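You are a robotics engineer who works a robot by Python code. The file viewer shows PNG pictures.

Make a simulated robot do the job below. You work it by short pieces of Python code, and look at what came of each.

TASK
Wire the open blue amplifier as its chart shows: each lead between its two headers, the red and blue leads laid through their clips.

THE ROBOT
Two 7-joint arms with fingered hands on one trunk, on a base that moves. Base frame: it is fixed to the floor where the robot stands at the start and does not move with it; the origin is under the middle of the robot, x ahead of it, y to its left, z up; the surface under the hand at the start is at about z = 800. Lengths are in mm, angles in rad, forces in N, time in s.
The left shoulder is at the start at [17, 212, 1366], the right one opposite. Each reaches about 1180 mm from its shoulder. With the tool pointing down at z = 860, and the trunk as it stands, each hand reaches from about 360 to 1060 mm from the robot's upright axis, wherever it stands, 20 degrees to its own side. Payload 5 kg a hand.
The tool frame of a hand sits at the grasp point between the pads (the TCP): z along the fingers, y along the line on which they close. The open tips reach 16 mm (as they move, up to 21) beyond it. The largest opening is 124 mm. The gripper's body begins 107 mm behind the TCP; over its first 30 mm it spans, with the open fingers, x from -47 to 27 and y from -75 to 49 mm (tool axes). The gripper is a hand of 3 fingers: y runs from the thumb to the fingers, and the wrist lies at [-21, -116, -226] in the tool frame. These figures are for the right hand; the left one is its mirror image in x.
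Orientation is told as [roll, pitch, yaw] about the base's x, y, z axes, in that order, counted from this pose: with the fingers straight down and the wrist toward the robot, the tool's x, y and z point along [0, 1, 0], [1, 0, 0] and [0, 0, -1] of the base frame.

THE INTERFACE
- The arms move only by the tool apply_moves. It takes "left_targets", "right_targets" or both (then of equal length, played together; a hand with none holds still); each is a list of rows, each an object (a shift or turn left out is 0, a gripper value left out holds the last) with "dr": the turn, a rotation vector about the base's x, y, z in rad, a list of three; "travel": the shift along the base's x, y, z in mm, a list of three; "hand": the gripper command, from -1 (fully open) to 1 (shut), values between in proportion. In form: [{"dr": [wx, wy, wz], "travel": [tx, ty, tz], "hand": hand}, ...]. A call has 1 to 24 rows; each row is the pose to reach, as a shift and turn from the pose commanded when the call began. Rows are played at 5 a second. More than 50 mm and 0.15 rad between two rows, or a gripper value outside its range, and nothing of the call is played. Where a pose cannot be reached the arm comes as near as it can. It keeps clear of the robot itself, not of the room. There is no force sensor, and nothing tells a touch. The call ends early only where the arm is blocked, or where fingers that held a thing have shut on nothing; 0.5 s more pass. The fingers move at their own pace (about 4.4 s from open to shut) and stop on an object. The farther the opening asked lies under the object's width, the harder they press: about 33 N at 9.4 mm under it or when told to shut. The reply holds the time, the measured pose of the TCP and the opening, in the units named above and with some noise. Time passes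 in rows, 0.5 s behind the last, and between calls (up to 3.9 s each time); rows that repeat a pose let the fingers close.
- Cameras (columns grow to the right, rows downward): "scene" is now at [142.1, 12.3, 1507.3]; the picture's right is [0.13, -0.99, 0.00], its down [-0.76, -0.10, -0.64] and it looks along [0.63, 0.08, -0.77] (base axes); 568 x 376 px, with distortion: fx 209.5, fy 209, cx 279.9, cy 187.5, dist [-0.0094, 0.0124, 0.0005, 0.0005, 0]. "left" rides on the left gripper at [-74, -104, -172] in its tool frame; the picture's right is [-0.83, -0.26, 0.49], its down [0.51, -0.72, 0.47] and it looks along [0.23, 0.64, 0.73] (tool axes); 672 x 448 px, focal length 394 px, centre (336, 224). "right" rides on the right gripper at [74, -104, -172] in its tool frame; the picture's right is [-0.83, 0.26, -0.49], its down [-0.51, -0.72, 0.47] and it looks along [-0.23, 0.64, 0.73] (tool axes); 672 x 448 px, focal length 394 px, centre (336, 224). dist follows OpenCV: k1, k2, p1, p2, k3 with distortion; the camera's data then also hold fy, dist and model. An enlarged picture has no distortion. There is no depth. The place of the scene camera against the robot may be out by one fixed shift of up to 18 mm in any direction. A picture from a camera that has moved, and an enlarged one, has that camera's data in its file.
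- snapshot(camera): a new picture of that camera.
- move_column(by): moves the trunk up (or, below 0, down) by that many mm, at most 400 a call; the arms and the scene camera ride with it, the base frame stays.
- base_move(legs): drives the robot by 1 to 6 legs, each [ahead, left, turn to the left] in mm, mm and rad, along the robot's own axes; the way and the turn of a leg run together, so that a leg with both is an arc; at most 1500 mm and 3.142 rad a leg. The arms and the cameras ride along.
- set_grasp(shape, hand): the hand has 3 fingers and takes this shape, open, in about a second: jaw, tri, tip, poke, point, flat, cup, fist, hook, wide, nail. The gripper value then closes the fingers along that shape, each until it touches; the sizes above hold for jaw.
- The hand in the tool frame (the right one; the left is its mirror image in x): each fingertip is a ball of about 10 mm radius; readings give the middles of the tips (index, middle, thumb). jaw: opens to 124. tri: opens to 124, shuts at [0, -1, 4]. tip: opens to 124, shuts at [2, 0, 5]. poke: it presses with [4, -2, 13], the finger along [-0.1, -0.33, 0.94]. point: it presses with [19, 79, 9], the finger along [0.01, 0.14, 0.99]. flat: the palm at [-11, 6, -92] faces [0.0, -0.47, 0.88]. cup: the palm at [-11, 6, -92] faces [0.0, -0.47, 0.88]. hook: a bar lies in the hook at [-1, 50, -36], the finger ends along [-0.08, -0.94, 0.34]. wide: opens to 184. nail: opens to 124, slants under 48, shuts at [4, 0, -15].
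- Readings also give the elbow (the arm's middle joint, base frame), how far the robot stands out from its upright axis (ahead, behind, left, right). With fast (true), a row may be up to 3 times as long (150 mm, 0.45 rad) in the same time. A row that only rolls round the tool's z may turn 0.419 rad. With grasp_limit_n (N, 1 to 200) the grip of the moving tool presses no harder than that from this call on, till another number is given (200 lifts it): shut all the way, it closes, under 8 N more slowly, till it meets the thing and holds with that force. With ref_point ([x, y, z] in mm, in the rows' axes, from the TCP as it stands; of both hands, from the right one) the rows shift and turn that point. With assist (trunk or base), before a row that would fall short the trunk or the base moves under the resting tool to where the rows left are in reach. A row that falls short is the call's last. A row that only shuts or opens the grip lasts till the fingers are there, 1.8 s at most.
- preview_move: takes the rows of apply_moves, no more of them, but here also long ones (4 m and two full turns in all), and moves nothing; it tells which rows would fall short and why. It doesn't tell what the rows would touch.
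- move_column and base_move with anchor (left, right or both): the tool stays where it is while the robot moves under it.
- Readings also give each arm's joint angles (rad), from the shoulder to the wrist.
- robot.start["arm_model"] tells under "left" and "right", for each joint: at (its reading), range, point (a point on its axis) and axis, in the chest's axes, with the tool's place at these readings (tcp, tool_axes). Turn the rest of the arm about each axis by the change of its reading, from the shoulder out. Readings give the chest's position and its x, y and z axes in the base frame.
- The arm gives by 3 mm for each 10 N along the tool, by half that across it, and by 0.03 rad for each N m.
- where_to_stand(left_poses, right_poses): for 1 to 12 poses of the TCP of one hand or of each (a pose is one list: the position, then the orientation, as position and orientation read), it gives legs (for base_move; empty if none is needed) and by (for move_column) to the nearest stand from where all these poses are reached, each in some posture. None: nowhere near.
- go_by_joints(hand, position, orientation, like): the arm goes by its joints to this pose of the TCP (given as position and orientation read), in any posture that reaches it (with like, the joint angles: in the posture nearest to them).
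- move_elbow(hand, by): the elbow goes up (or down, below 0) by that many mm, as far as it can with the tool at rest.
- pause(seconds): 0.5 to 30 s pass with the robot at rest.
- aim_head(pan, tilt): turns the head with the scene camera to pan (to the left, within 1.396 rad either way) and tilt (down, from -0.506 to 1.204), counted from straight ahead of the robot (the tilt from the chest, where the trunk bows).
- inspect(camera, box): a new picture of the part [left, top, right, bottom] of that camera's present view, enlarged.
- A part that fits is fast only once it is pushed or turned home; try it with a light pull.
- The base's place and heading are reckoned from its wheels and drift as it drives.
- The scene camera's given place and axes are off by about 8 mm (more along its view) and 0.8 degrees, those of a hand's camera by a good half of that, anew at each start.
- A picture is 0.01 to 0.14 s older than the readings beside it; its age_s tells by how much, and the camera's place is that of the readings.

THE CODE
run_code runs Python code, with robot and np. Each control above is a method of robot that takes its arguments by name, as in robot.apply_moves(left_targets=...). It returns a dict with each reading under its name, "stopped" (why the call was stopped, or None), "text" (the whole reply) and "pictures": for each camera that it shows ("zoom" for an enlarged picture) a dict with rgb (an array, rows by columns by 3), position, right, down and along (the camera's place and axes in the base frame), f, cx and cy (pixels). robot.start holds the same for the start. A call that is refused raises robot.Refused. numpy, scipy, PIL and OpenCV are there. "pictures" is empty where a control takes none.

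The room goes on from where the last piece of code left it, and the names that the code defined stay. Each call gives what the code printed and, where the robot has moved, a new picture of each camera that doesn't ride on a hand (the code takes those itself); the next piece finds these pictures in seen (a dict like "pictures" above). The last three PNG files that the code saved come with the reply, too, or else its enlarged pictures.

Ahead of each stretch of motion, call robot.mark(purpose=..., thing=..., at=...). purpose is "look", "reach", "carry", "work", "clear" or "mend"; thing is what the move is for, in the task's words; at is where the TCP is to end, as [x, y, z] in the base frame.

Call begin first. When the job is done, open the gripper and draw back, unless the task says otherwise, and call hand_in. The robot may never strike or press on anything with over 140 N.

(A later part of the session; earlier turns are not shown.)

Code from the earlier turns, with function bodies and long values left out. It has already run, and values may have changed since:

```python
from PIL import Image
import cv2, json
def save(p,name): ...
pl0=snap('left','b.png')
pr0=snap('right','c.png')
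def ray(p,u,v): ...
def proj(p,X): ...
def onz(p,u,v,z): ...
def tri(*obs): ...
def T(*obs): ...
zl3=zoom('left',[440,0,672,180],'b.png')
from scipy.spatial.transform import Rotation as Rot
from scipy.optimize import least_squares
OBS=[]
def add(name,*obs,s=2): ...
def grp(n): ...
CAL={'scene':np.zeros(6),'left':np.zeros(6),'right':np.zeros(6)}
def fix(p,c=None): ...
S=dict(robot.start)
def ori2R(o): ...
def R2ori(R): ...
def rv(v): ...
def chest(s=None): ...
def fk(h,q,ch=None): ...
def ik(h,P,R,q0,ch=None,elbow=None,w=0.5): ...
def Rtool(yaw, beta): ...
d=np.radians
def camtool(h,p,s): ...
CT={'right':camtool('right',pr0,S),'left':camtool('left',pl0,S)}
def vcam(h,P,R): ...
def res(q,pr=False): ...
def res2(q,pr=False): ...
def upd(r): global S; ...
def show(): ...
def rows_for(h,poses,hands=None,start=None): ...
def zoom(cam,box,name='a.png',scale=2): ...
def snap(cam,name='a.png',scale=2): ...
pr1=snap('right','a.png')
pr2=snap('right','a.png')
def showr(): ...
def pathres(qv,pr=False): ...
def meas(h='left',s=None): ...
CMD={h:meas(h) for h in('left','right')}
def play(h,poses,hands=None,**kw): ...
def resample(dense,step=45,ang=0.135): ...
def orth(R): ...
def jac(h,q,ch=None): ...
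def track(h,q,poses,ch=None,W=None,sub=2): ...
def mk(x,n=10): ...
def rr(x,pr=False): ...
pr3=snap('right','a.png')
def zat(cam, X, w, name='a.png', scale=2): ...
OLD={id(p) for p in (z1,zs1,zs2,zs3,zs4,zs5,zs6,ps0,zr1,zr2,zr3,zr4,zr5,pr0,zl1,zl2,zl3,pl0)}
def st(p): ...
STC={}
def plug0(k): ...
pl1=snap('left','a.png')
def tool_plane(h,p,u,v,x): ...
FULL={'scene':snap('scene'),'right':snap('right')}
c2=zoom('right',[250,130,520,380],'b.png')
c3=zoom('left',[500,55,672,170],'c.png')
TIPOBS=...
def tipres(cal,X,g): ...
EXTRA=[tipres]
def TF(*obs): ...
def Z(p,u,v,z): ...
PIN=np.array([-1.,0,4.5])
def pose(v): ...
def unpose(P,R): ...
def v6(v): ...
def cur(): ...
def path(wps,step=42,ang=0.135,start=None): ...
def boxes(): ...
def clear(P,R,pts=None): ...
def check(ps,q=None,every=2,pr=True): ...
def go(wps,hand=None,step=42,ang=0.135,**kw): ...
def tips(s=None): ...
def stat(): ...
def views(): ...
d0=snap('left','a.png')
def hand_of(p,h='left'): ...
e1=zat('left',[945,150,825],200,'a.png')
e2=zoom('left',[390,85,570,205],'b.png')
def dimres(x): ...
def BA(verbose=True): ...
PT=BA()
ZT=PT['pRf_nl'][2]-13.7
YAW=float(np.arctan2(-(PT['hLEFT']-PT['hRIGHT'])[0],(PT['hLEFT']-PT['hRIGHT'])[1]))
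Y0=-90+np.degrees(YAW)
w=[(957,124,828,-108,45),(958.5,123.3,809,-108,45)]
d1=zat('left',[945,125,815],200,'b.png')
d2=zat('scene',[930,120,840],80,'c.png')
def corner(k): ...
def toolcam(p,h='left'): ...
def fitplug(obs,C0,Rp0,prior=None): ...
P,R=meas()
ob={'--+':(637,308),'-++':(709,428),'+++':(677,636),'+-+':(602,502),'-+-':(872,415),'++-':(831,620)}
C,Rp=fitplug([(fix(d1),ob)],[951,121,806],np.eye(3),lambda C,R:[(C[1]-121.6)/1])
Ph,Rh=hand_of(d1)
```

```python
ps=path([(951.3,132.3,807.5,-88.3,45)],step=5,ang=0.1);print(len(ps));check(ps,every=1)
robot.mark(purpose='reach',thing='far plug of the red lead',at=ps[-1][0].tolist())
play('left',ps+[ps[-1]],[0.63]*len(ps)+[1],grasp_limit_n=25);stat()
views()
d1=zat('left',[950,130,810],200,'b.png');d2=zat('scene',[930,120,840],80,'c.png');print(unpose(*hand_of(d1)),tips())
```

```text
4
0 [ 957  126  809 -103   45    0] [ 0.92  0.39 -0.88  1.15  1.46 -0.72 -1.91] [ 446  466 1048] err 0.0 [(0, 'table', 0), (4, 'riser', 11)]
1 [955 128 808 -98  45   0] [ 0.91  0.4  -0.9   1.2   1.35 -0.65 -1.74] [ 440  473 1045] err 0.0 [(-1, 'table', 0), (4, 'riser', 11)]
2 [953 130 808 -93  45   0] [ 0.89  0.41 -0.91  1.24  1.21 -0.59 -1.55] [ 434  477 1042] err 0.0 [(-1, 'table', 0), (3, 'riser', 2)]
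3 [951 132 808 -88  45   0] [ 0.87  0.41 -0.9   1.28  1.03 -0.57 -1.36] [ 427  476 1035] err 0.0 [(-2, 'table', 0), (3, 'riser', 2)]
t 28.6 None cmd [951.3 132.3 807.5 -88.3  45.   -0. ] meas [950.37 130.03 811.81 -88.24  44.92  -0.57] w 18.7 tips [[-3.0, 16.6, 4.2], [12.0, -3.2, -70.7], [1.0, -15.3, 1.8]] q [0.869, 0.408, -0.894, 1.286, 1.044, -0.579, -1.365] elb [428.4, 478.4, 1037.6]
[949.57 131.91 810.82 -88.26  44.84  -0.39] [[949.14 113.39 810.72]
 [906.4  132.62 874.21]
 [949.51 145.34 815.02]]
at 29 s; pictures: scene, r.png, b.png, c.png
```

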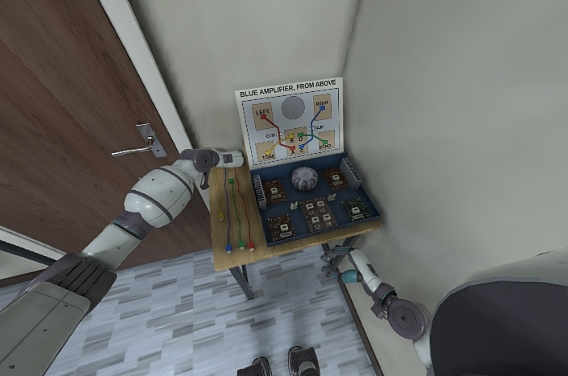

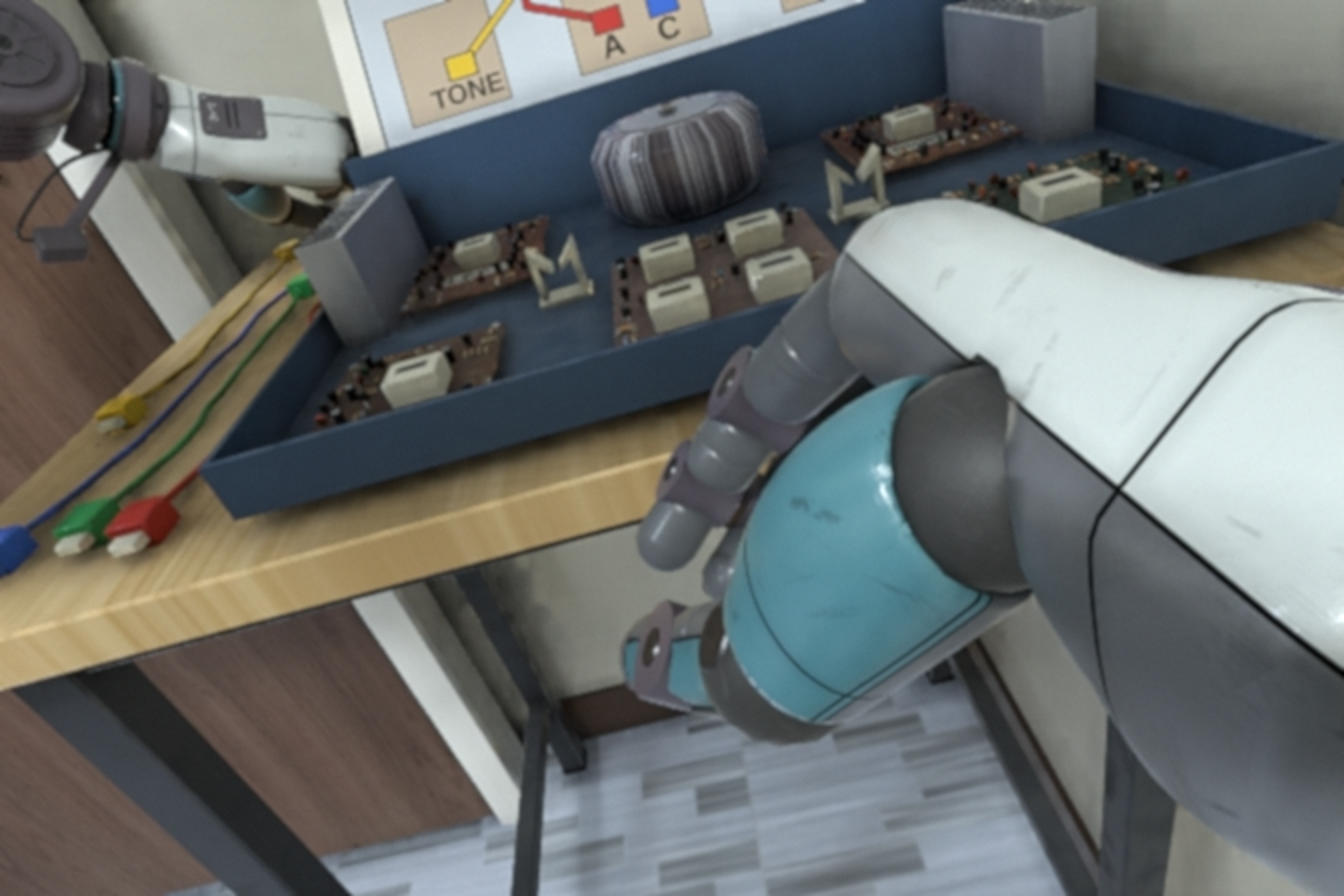

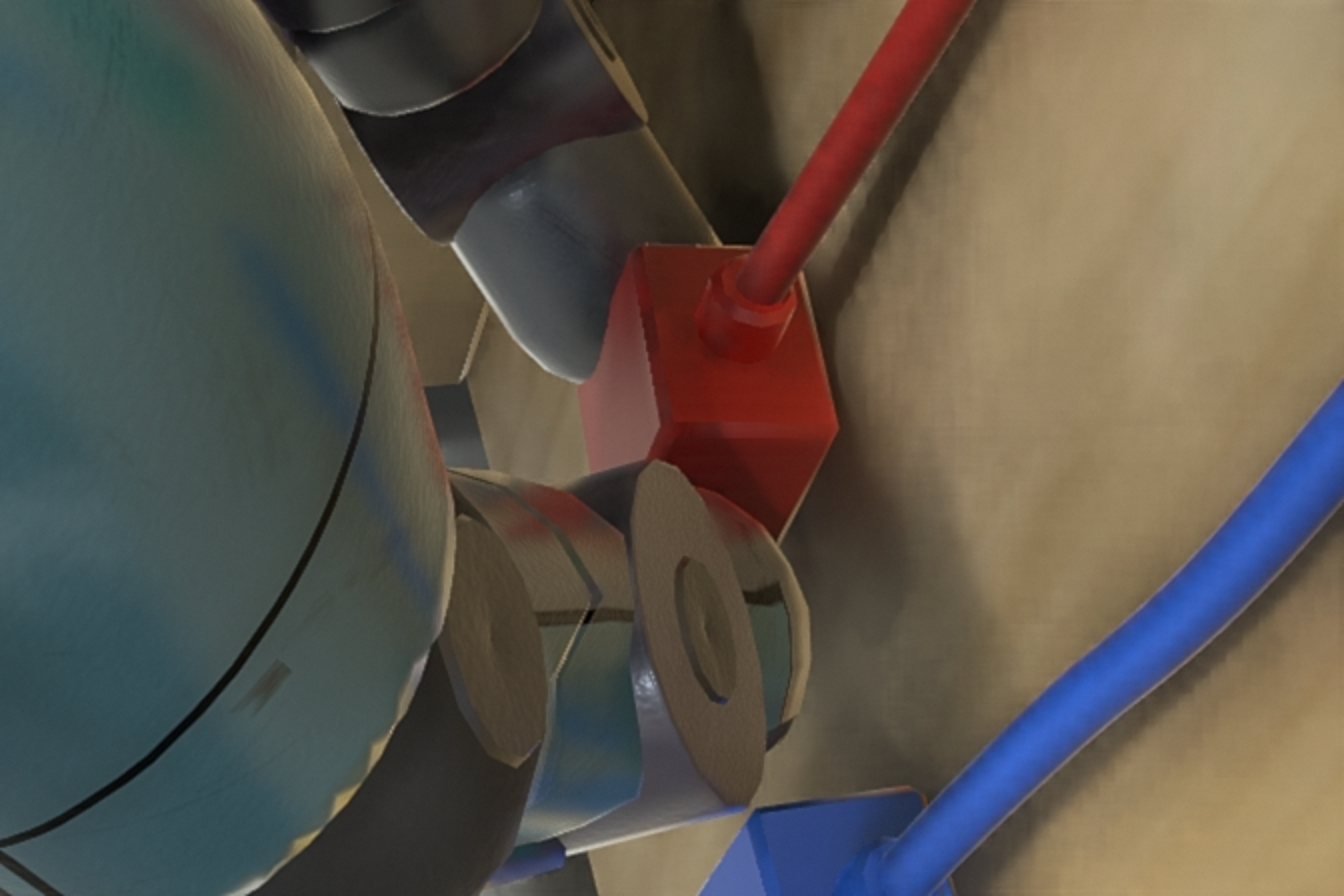

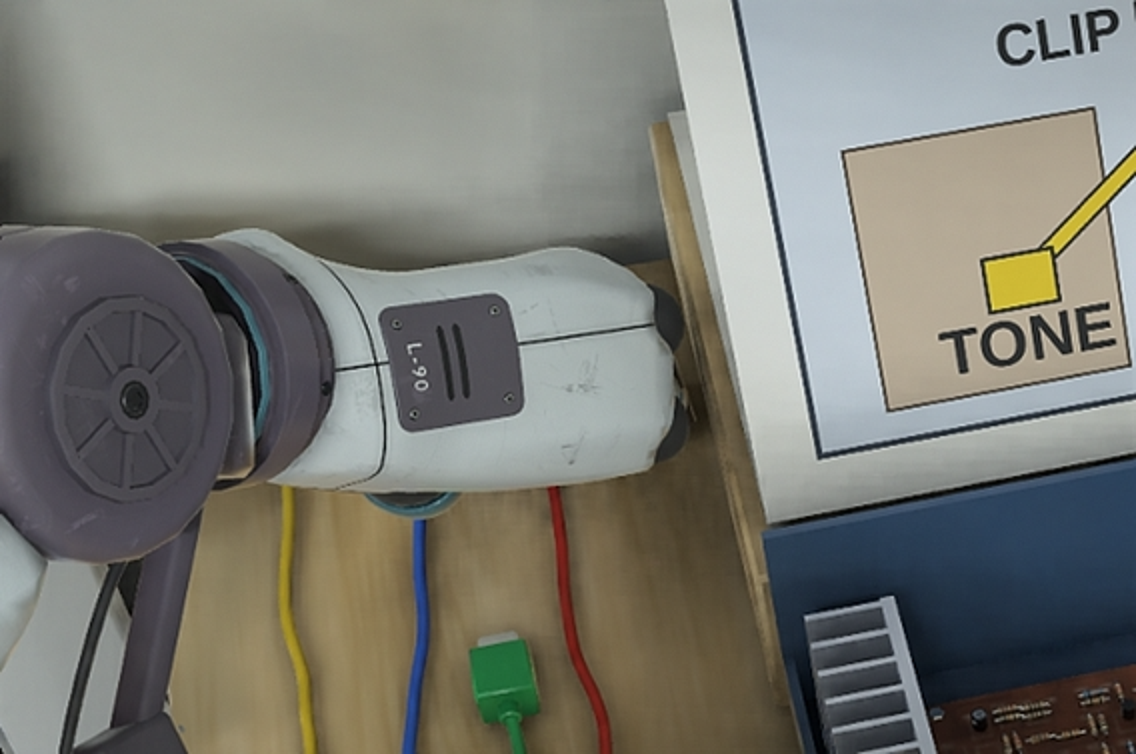

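```python
RF=Rtool(d(-90),d(45)).T   # far-type plug axes in the tool frame
def inhand(p,ob,Rp0=RF):
    tp=np.array(p['S']['left_fingertips']);mid=(tp[0]+tp[2])/2
    C,Rp=fitplug([(toolcam(p),ob)],[0,0,4],Rp0,lambda C,R:[((mid-C)@R)[1]/0.7])
    print('plug in tool',C,'turn about t,w,n',np.degrees(Rot.from_matrix(Rp0.T@Rp).as_rotvec()),'tips in plug',(tp[[0,2]]-C)@Rp)
    return C,Rp
G=inhand(d1,{'--+':(640,246),'-++':(668,428),'-+-':(838,430),'+-+':(579,385),'boot':(760,286)})
def overlay(p,C,Rp,name,extra=()):
    im=cv2.resize(np.asarray(p['rgb']).astype(np.uint8),None,fx=2,fy=2,interpolation=cv2.INTER_CUBIC)
    def ln(a,b,col=(0,255,0)):
        u=proj(p,C+Rp@corner(a))*2-.5;v=proj(p,C+Rp@corner(b))*2-.5
        cv2.line(im,tuple(int(k*16) for k in u),tuple(int(k*16) for k in v),col,1,cv2.LINE_AA,4)
    cyc=['++','+-','--','-+']
    for i in range(4):
        for t in '+-st': ln(t+cyc[i],t+cyc[i-1])
        ln('+'+cyc[i],'-'+cyc[i]);ln('s'+cyc[i],'t'+cyc[i])
    ln('-00','boot')
    for X in extra: cv2.circle(im,tuple(int(k) for k in proj(p,X)*2),3,(255,0,255),1)
    Image.fromarray(im).save(name)
overlay(toolcam(d1),*G,'a.png',np.array(S['left_fingertips']))
```

```text
fit rms mm 0.15 max 0.34
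plug in tool [-6.98  0.51  3.57] turn about t,w,n [ 7.45 -0.74  0.5 ] tips in plug [[  3.17 -15.67   4.4 ]
 [  4.61  16.53   4.73]]
at 29 s; pictures: a.png
```

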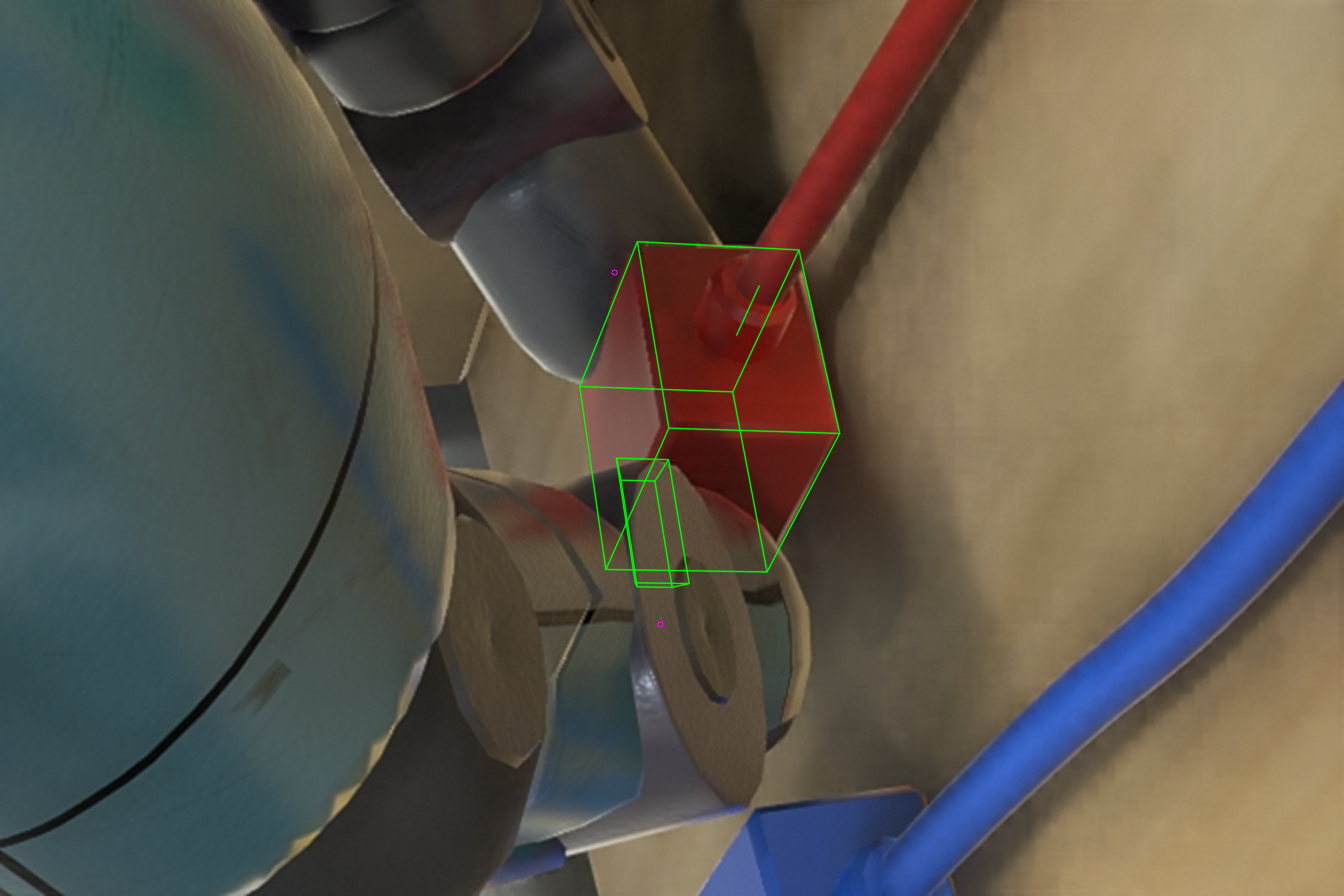

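```python
a=pose((951.3,132.3,807.5,-88.3,45));b=pose((946,132.5,807.5,-88.3,45))
robot.mark(purpose='reach',thing='far plug of the red lead',at=b[0].tolist())
play('left',[a,b,b,b],[0.62,0.62,0.62,1],grasp_limit_n=20);stat()
d1=zat('left',[947,130,810],200,'b.png');print(unpose(*hand_of(d1)),tips())
```

```text
t 30.4 None cmd [946.  132.5 807.5 -88.3  45.    0. ] meas [944.37 130.85 812.61 -88.18  44.86  -0.4 ] w 20.5 tips [[-2.0, 17.0, 4.5], [11.6, -5.0, -66.3], [0.4, -15.3, 2.9]] q [0.862, 0.414, -0.892, 1.3, 1.028, -0.581, -1.349] elb [424.6, 476.4, 1035.6]
[947.08 132.31 811.82 -88.15  44.96  -0.34] [[944.11 113.83 811.98]
 [903.23 135.04 871.65]
 [943.82 146.15 814.65]]
at 30 s; pictures: scene, b.png
```

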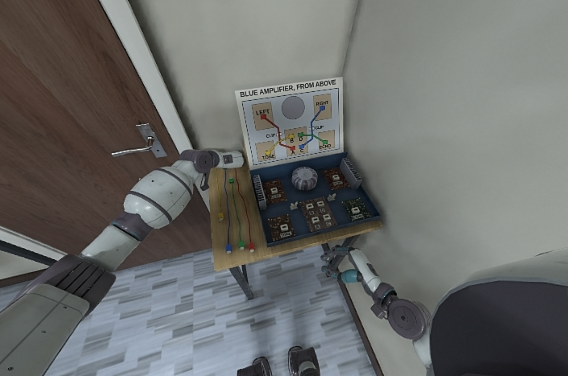

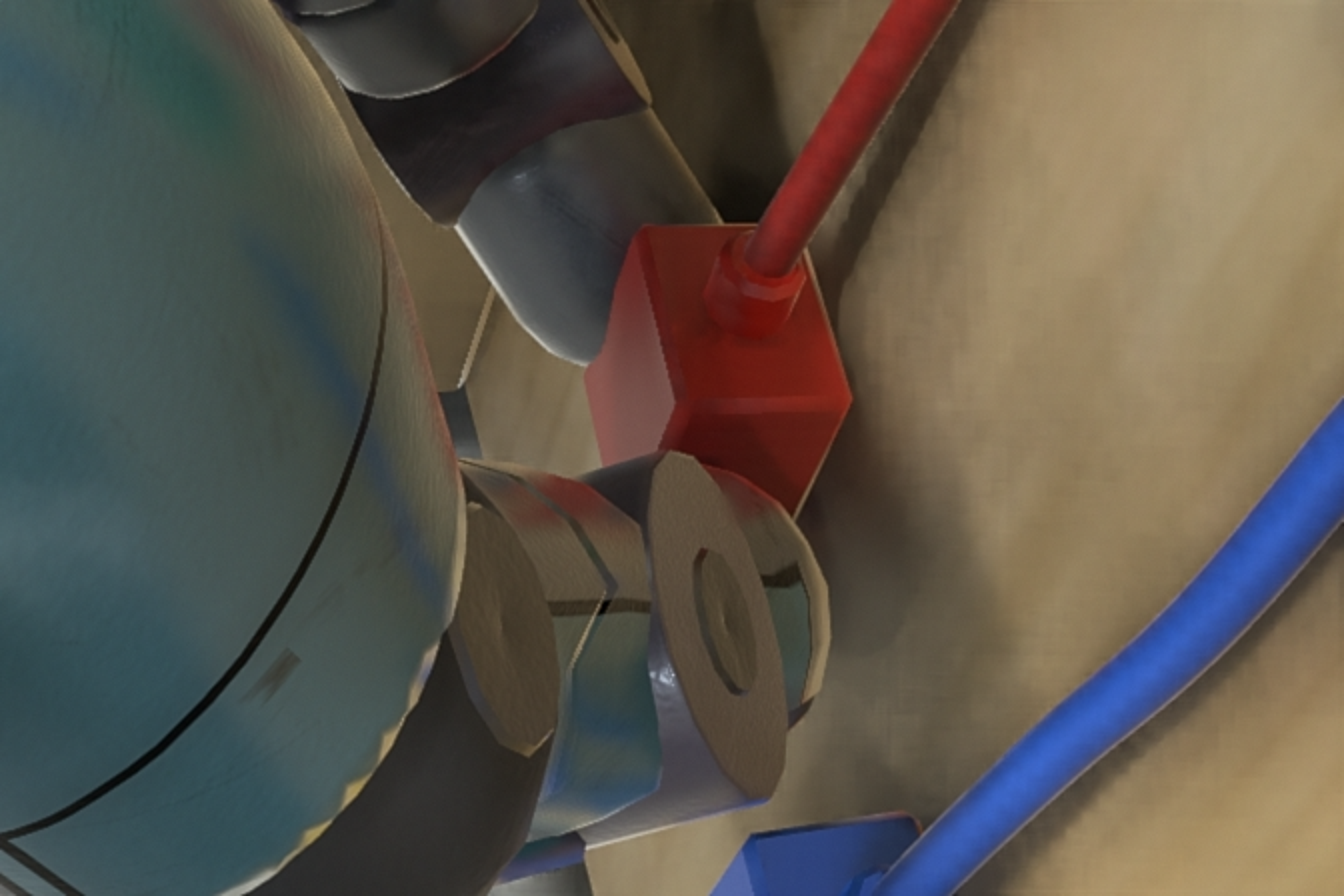

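```python
G=inhand(d1,{'--+':(642,227),'-++':(683,404),'-+-':(853,403),'+-+':(583,375),'boot':(771,258)})
robot.mark(purpose='mend',thing='far plug of the red lead',at=b[0].tolist())
play('left',[b],[0.58]);stat()
d1=zat('left',[947,130,810],200,'b.png');print(unpose(*hand_of(d1)),tips())
```

```text
fit rms mm 0.12 max 0.32
plug in tool [-7.48  0.92  3.28] turn about t,w,n [ 5.15 -1.36  2.74] tips in plug [[  4.06 -15.96   4.35]
 [  6.21  16.4    4.24]]
t 31.4 None cmd [946.  132.5 807.5 -88.3  45.    0. ] meas [946.86 133.66 810.91 -88.24  44.86  -0.24] w 24.7 tips [[-1.8, 18.9, 3.8], [11.6, -5.0, -66.3], [0.1, -18.2, 1.8]] q [0.862, 0.415, -0.892, 1.302, 1.028, -0.583, -1.349] elb [424.6, 476.4, 1035.6]
[946.6  132.86 810.11 -88.19  44.77  -0.31] [[946.33 114.73 810.89]
 [905.72 137.69 869.96]
 [945.23 151.83 813.54]]
at 32 s; pictures: scene, b.png
```

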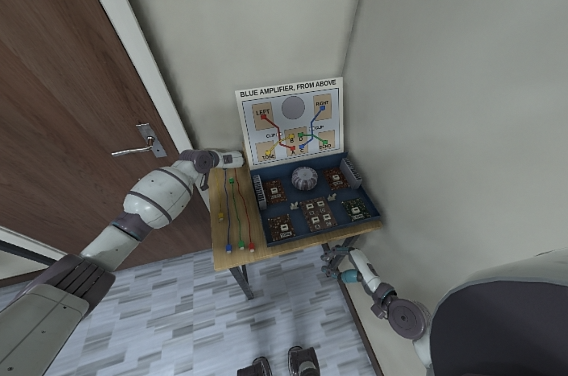

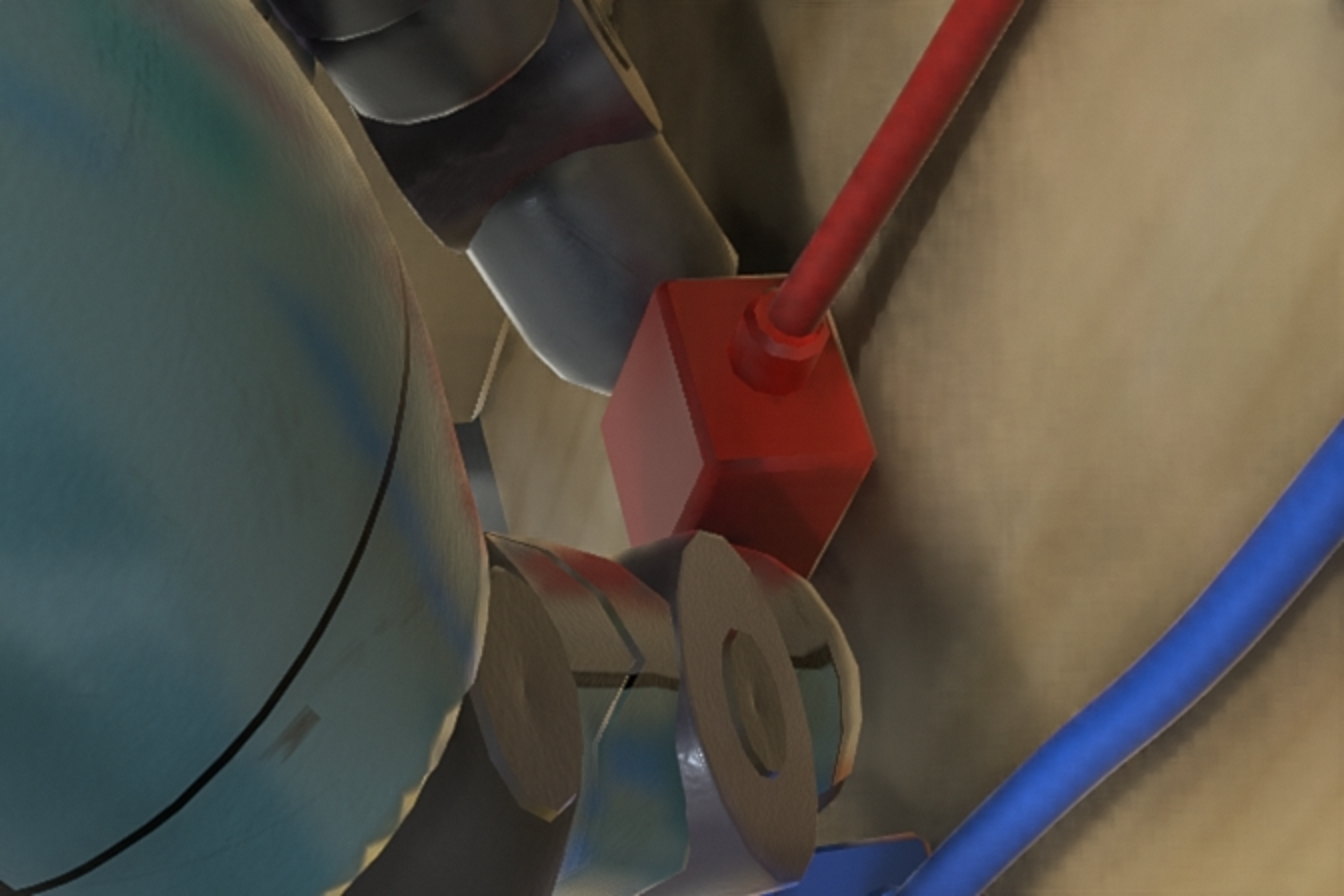

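```python
G=inhand(d1,{'--+':(664,282),'-++':(712,465),'-+-':(876,455),'+-+':(601,424),'boot':(797,318)})
play('left',[b],[0.5]);stat()
d1=zat('left',[947,130,810],200,'a.png')
tp=np.array(S['left_fingertips'])
if tp[0,1]-tp[2,1]>40:
    b=pose((941.5,132.5,807.3,-88.3,45));play('left',[b]);stat()
    d1=zat('left',[943,130,810],200,'b.png')
```

```text
fit rms mm 0.16 max 0.32
plug in tool [-7.21  0.6   3.88] turn about t,w,n [ 2.63 -1.85  0.82] tips in plug [[  3.65 -18.16   4.6 ]
 [  4.17  19.03   5.65]]
t 32.4 None cmd [946.  132.5 807.5 -88.3  45.    0. ] meas [946.46 133.66 810.81 -88.24  44.86  -0.24] w 29.9 tips [[-2.1, 24.2, 5.1], [11.6, -5.0, -66.3], [-0.1, -21.6, 1.7]] q [0.862, 0.415, -0.892, 1.302, 1.028, -0.583, -1.349] elb [424.4, 477.7, 1034.5]
t 33.0 None cmd [941.5 132.5 807.3 -88.3  45.    0. ] meas [941.98 131.96 810.91 -88.24  45.03  -0.24] w 30.7 tips [[-0.6, 25.6, 4.3], [11.6, -5.0, -66.3], [-0.1, -21.6, 1.7]] q [0.855, 0.419, -0.892, 1.316, 1.014, -0.583, -1.337] elb [421.3, 480.9, 1032.6]
at 33 s; pictures: scene, a.png, b.png
```

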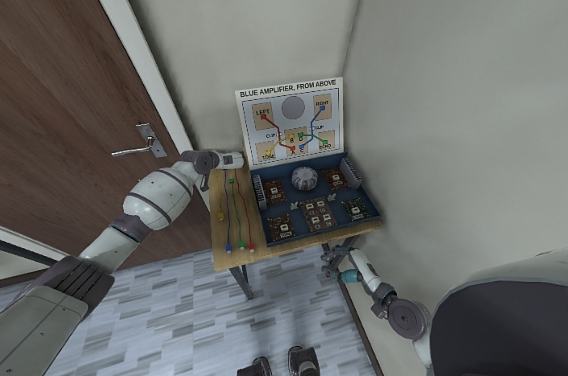

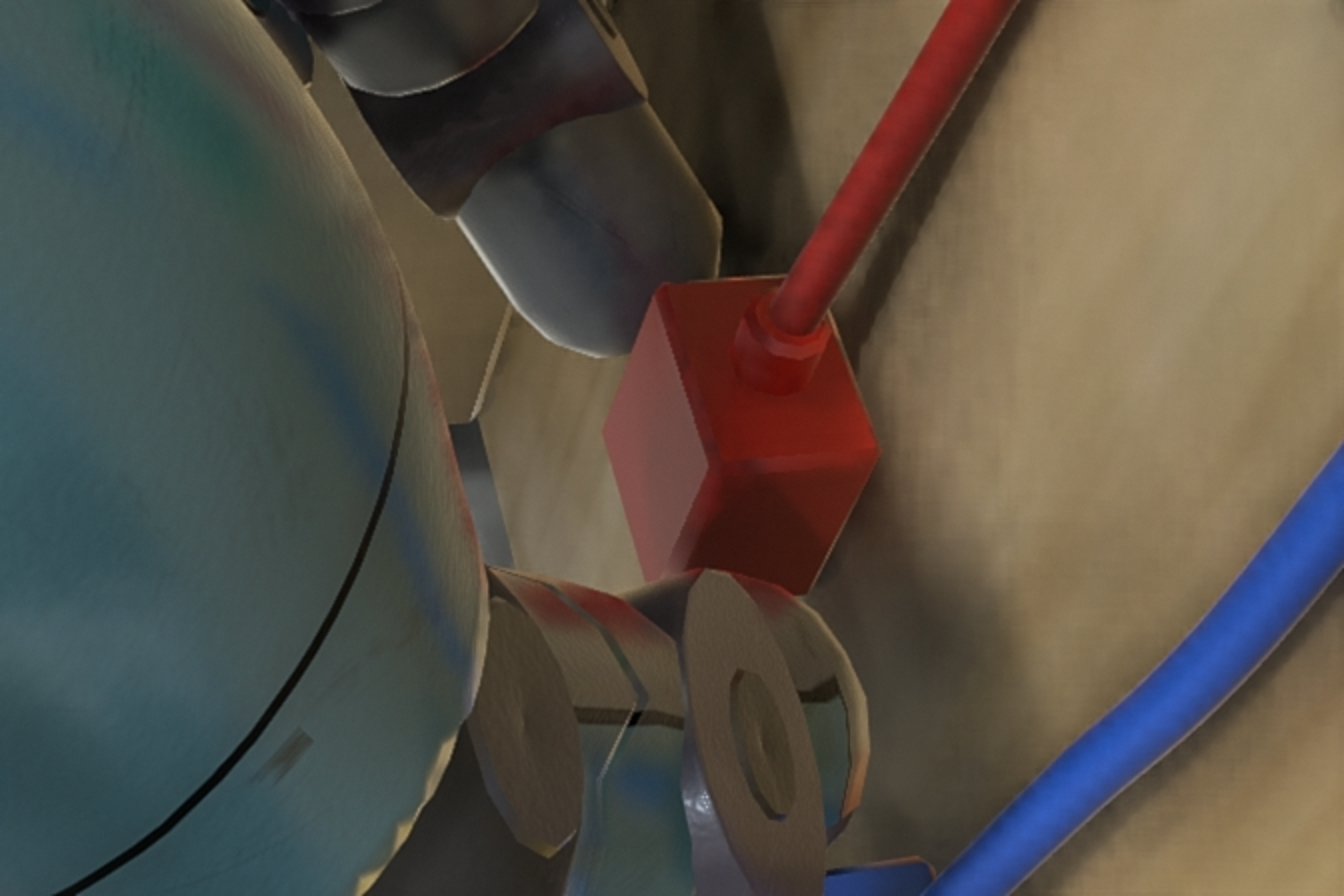

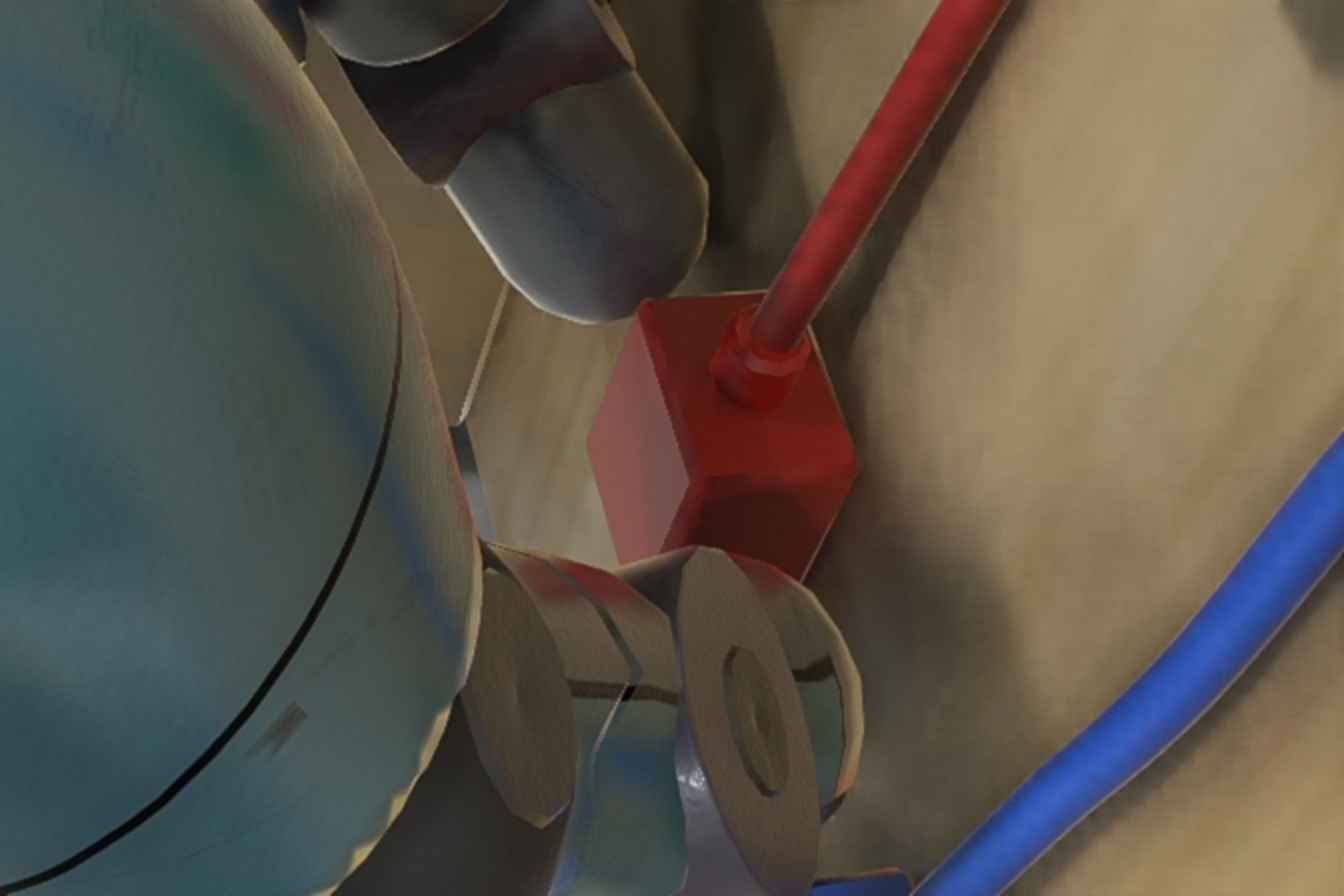

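```python
P,R=CMD['left'];c=P+R@PIN;R=rv([d(-3),0,0])@R;b=(c+[0,0,-1]-R@PIN,R)
robot.mark(purpose='reach',thing='far plug of the red lead',at=b[0].tolist())
play('left',[b,b],[0.55,1],grasp_limit_n=22);stat()
d1=zat('left',[943,130,810],200,'b.png')
```

```text
t 35.3 None cmd [941.5  132.5  806.3  -85.31  44.83  -4.23] meas [939.89 130.35 810.62 -85.13  45.06  -4.54] w 9.8 tips [[-2.2, 15.3, 6.3], [13.1, -4.3, -64.7], [2.5, -15.9, 3.2]] q [0.853, 0.431, -0.901, 1.311, 1.1, -0.538, -1.379] elb [417.9, 487.6, 1030.1]
at 35 s; pictures: scene, b.png
```

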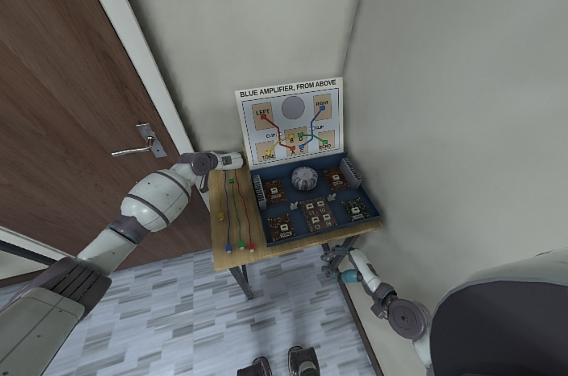

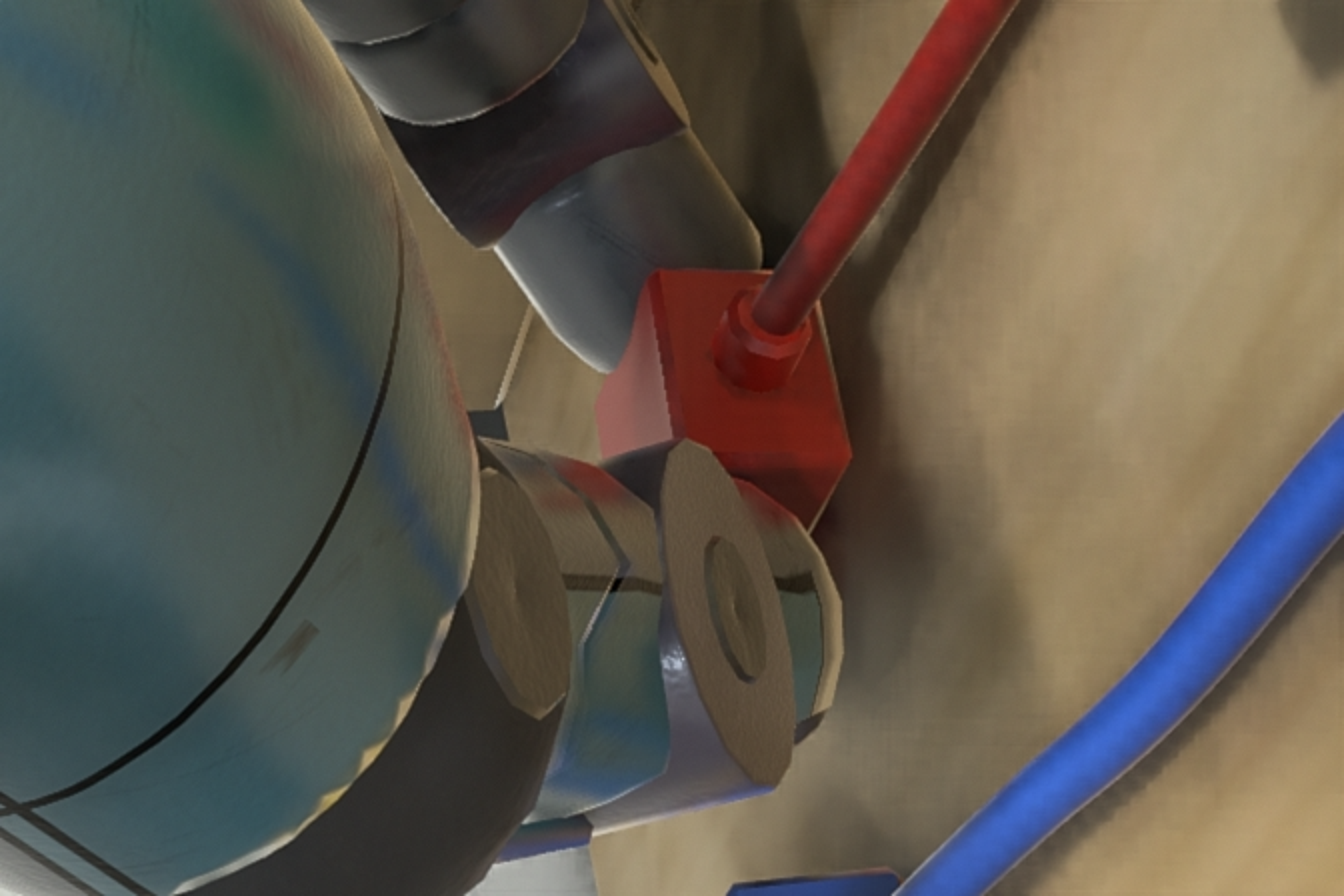

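```python
G=inhand(d1,{'--+':(656,271),'-+-':(851,458),'+-+':(595,402),'boot':(778,318),'-++':(680,452)})
w=[(930,135,860,-86,43,-3),(885,132,950,-86,28,-2),(780,105,1035,-85,0,0),(650,0,1030,-82,-30,2)]
check(path(w),every=2)
robot.mark(purpose='carry',thing='red lead to header A',at=(PT['hA']+[0,0,15]).tolist())
go(w);views()
d1=zat('left',tips()[0],200,'a.png');d2=zoom('scene',[170,100,380,290],'b.png');zoom('right',[0,150,210,310],'c.png')
```

```text
fit rms mm 0.2 max 0.42
plug in tool [-3.32 -0.4   7.26] turn about t,w,n [ 8.21 -1.53 -0.28] tips in plug [[  0.26 -15.33   3.7 ]
 [  1.32  16.34   4.67]]
1 [922 135 884 -86  41  -3] [ 0.89  0.49 -0.87  1.48  1.01 -0.73 -1.16] [ 424  510 1053] err 0.0 [(17, 'chart', 3), (32, 'riser', 0)]
3 [882 132 954 -86  27  -2] [ 0.99  0.51 -0.85  1.57  1.12 -1.02 -0.97] [ 449  521 1086] err 0.0 [(22, 'chart', 11), (82, 'riser', 0)]
5 [ 828  121 1012  -86   12   -1] [ 1.07  0.5  -0.83  1.62  1.26 -1.27 -0.77] [ 473  518 1115] err 0.0 [(65, 'chart', 0), (123, 'wallB', 0)]
7 [ 770  101 1035  -85   -3    0] [ 1.1   0.47 -0.83  1.63  1.39 -1.44 -0.59] [ 485  505 1122] err 0.0 [(121, 'chart', 0), (146, 'wallB', 0)]
9 [ 708   57 1034  -84  -17    1] [ 1.08  0.41 -0.85  1.62  1.5  -1.53 -0.4 ] [ 490  477 1108] err 0.0 [(155, 'sinkL', 0), (165, 'chart', 11)]
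11 [ 650    0 1030  -82  -30    2] [ 1.05  0.33 -0.87  1.61  1.57 -1.55 -0.23] [ 488  440 1086] err 0.0 [(152, 'sinkL', 5), (165, 'chart', 17)]
t 38.3 None cmd [ 650.   -0. 1030.  -82.  -30.    2.] meas [ 650.29    0.42 1031.51  -82.    -30.01    1.92] w 9.0 tips [[-2.2, 15.3, 6.3], [13.5, -3.1, -71.9], [-3.2, -16.8, 4.5]] q [1.04, 0.325, -0.864, 1.616, 1.569, -1.559, -0.223] elb [486.1, 438.5, 1083.2]
at 40 s; pictures: scene, a.png, b.png, c.png
```

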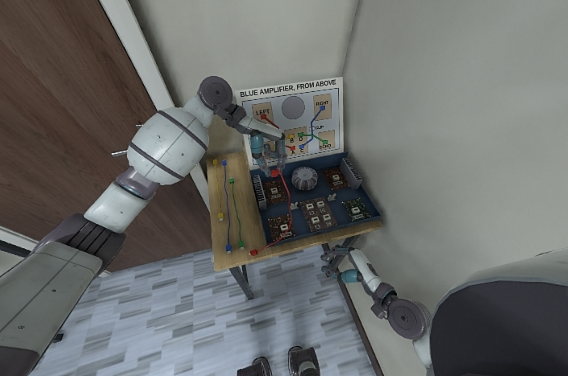

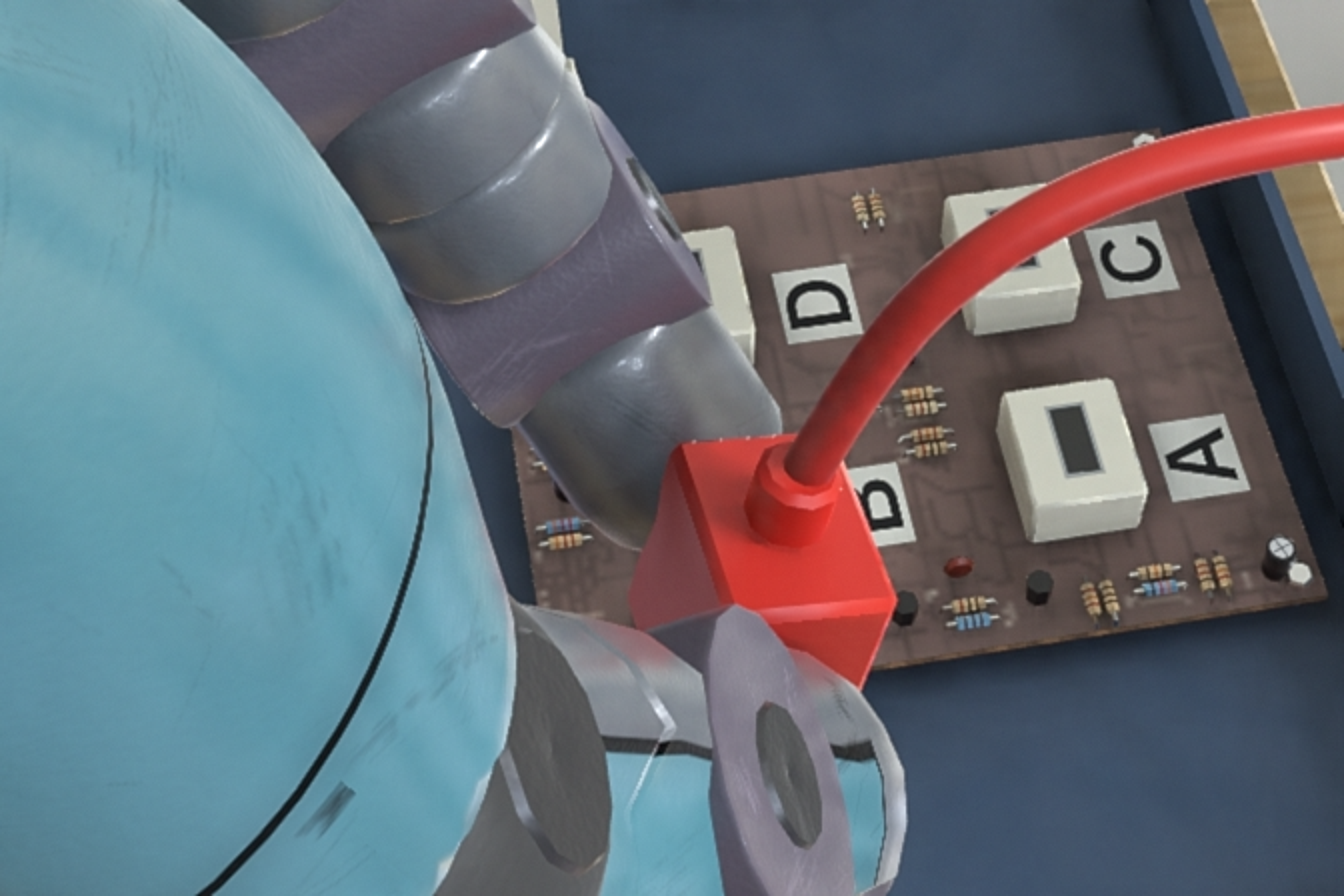

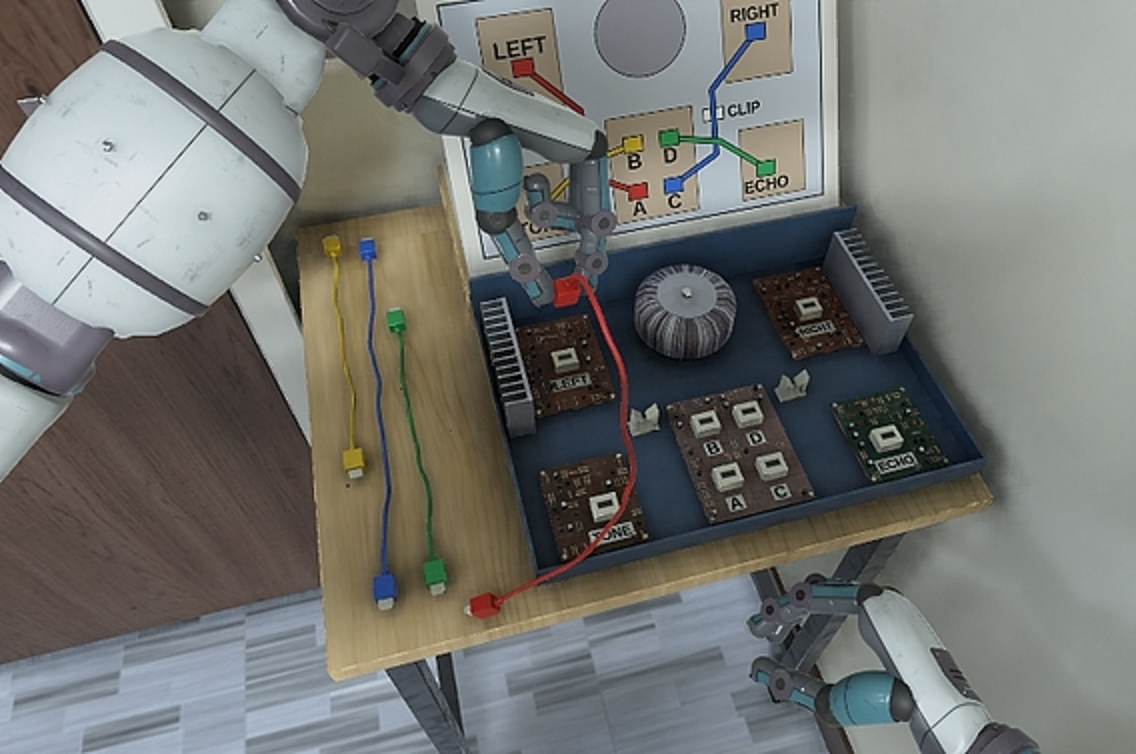

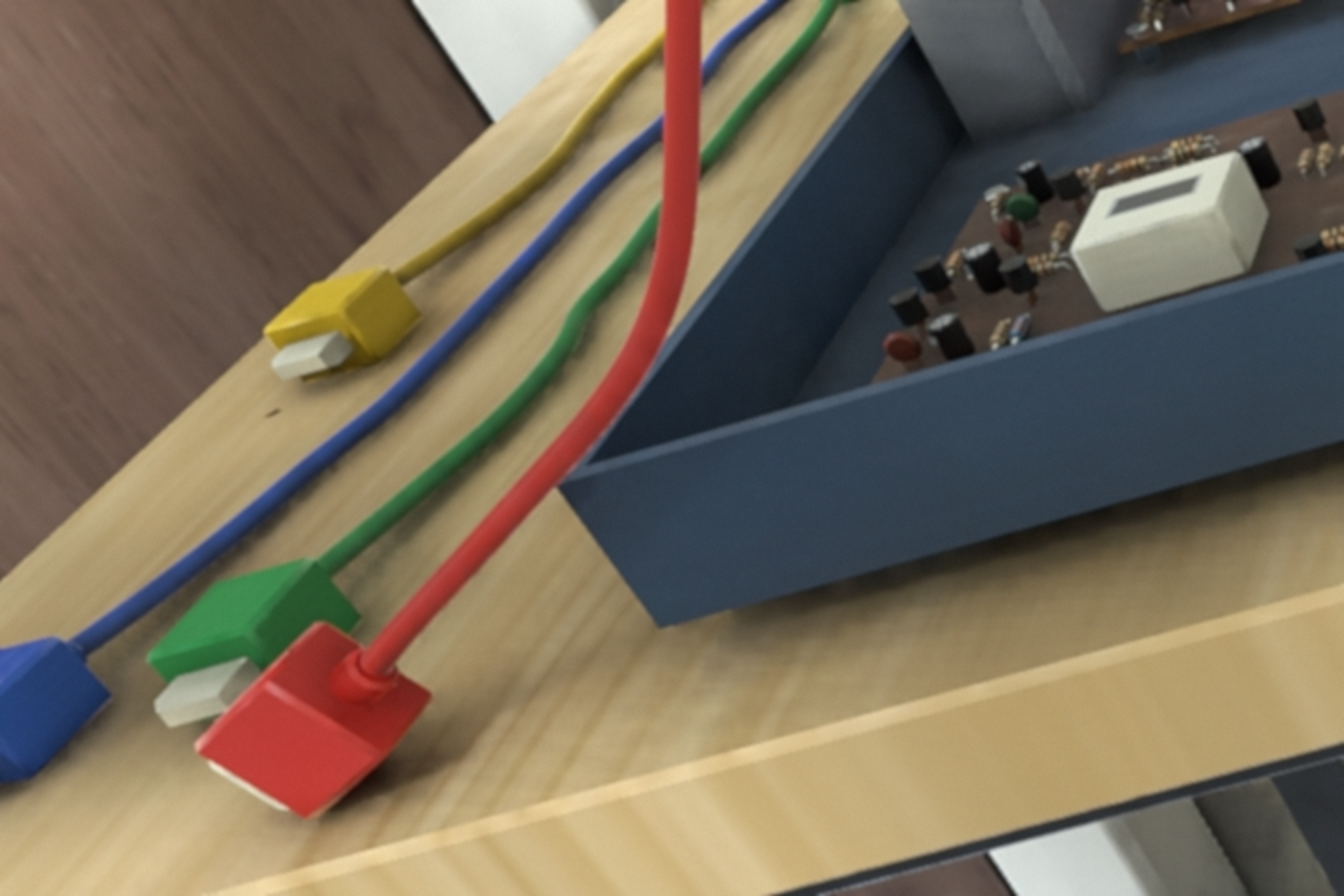

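```python
f0=snap('left','a.png');f1=zat('scene',tips()[0]+[0,15,0],50,'b.png');f2=zat('scene',[510,100,810],50,'c.png')
fs=d2;fr=FULL['right'];fl1=d1
import os;print(os.cpu_count())
for m in('numba','mujoco','torch','jax'):
    try: __import__(m);print(m,'ok')
    except Exception as e: print(m,'no')
```

```text
2
numba no
mujoco ok
torch no
jax no
at 40 s; pictures: a.png, b.png, c.png
```

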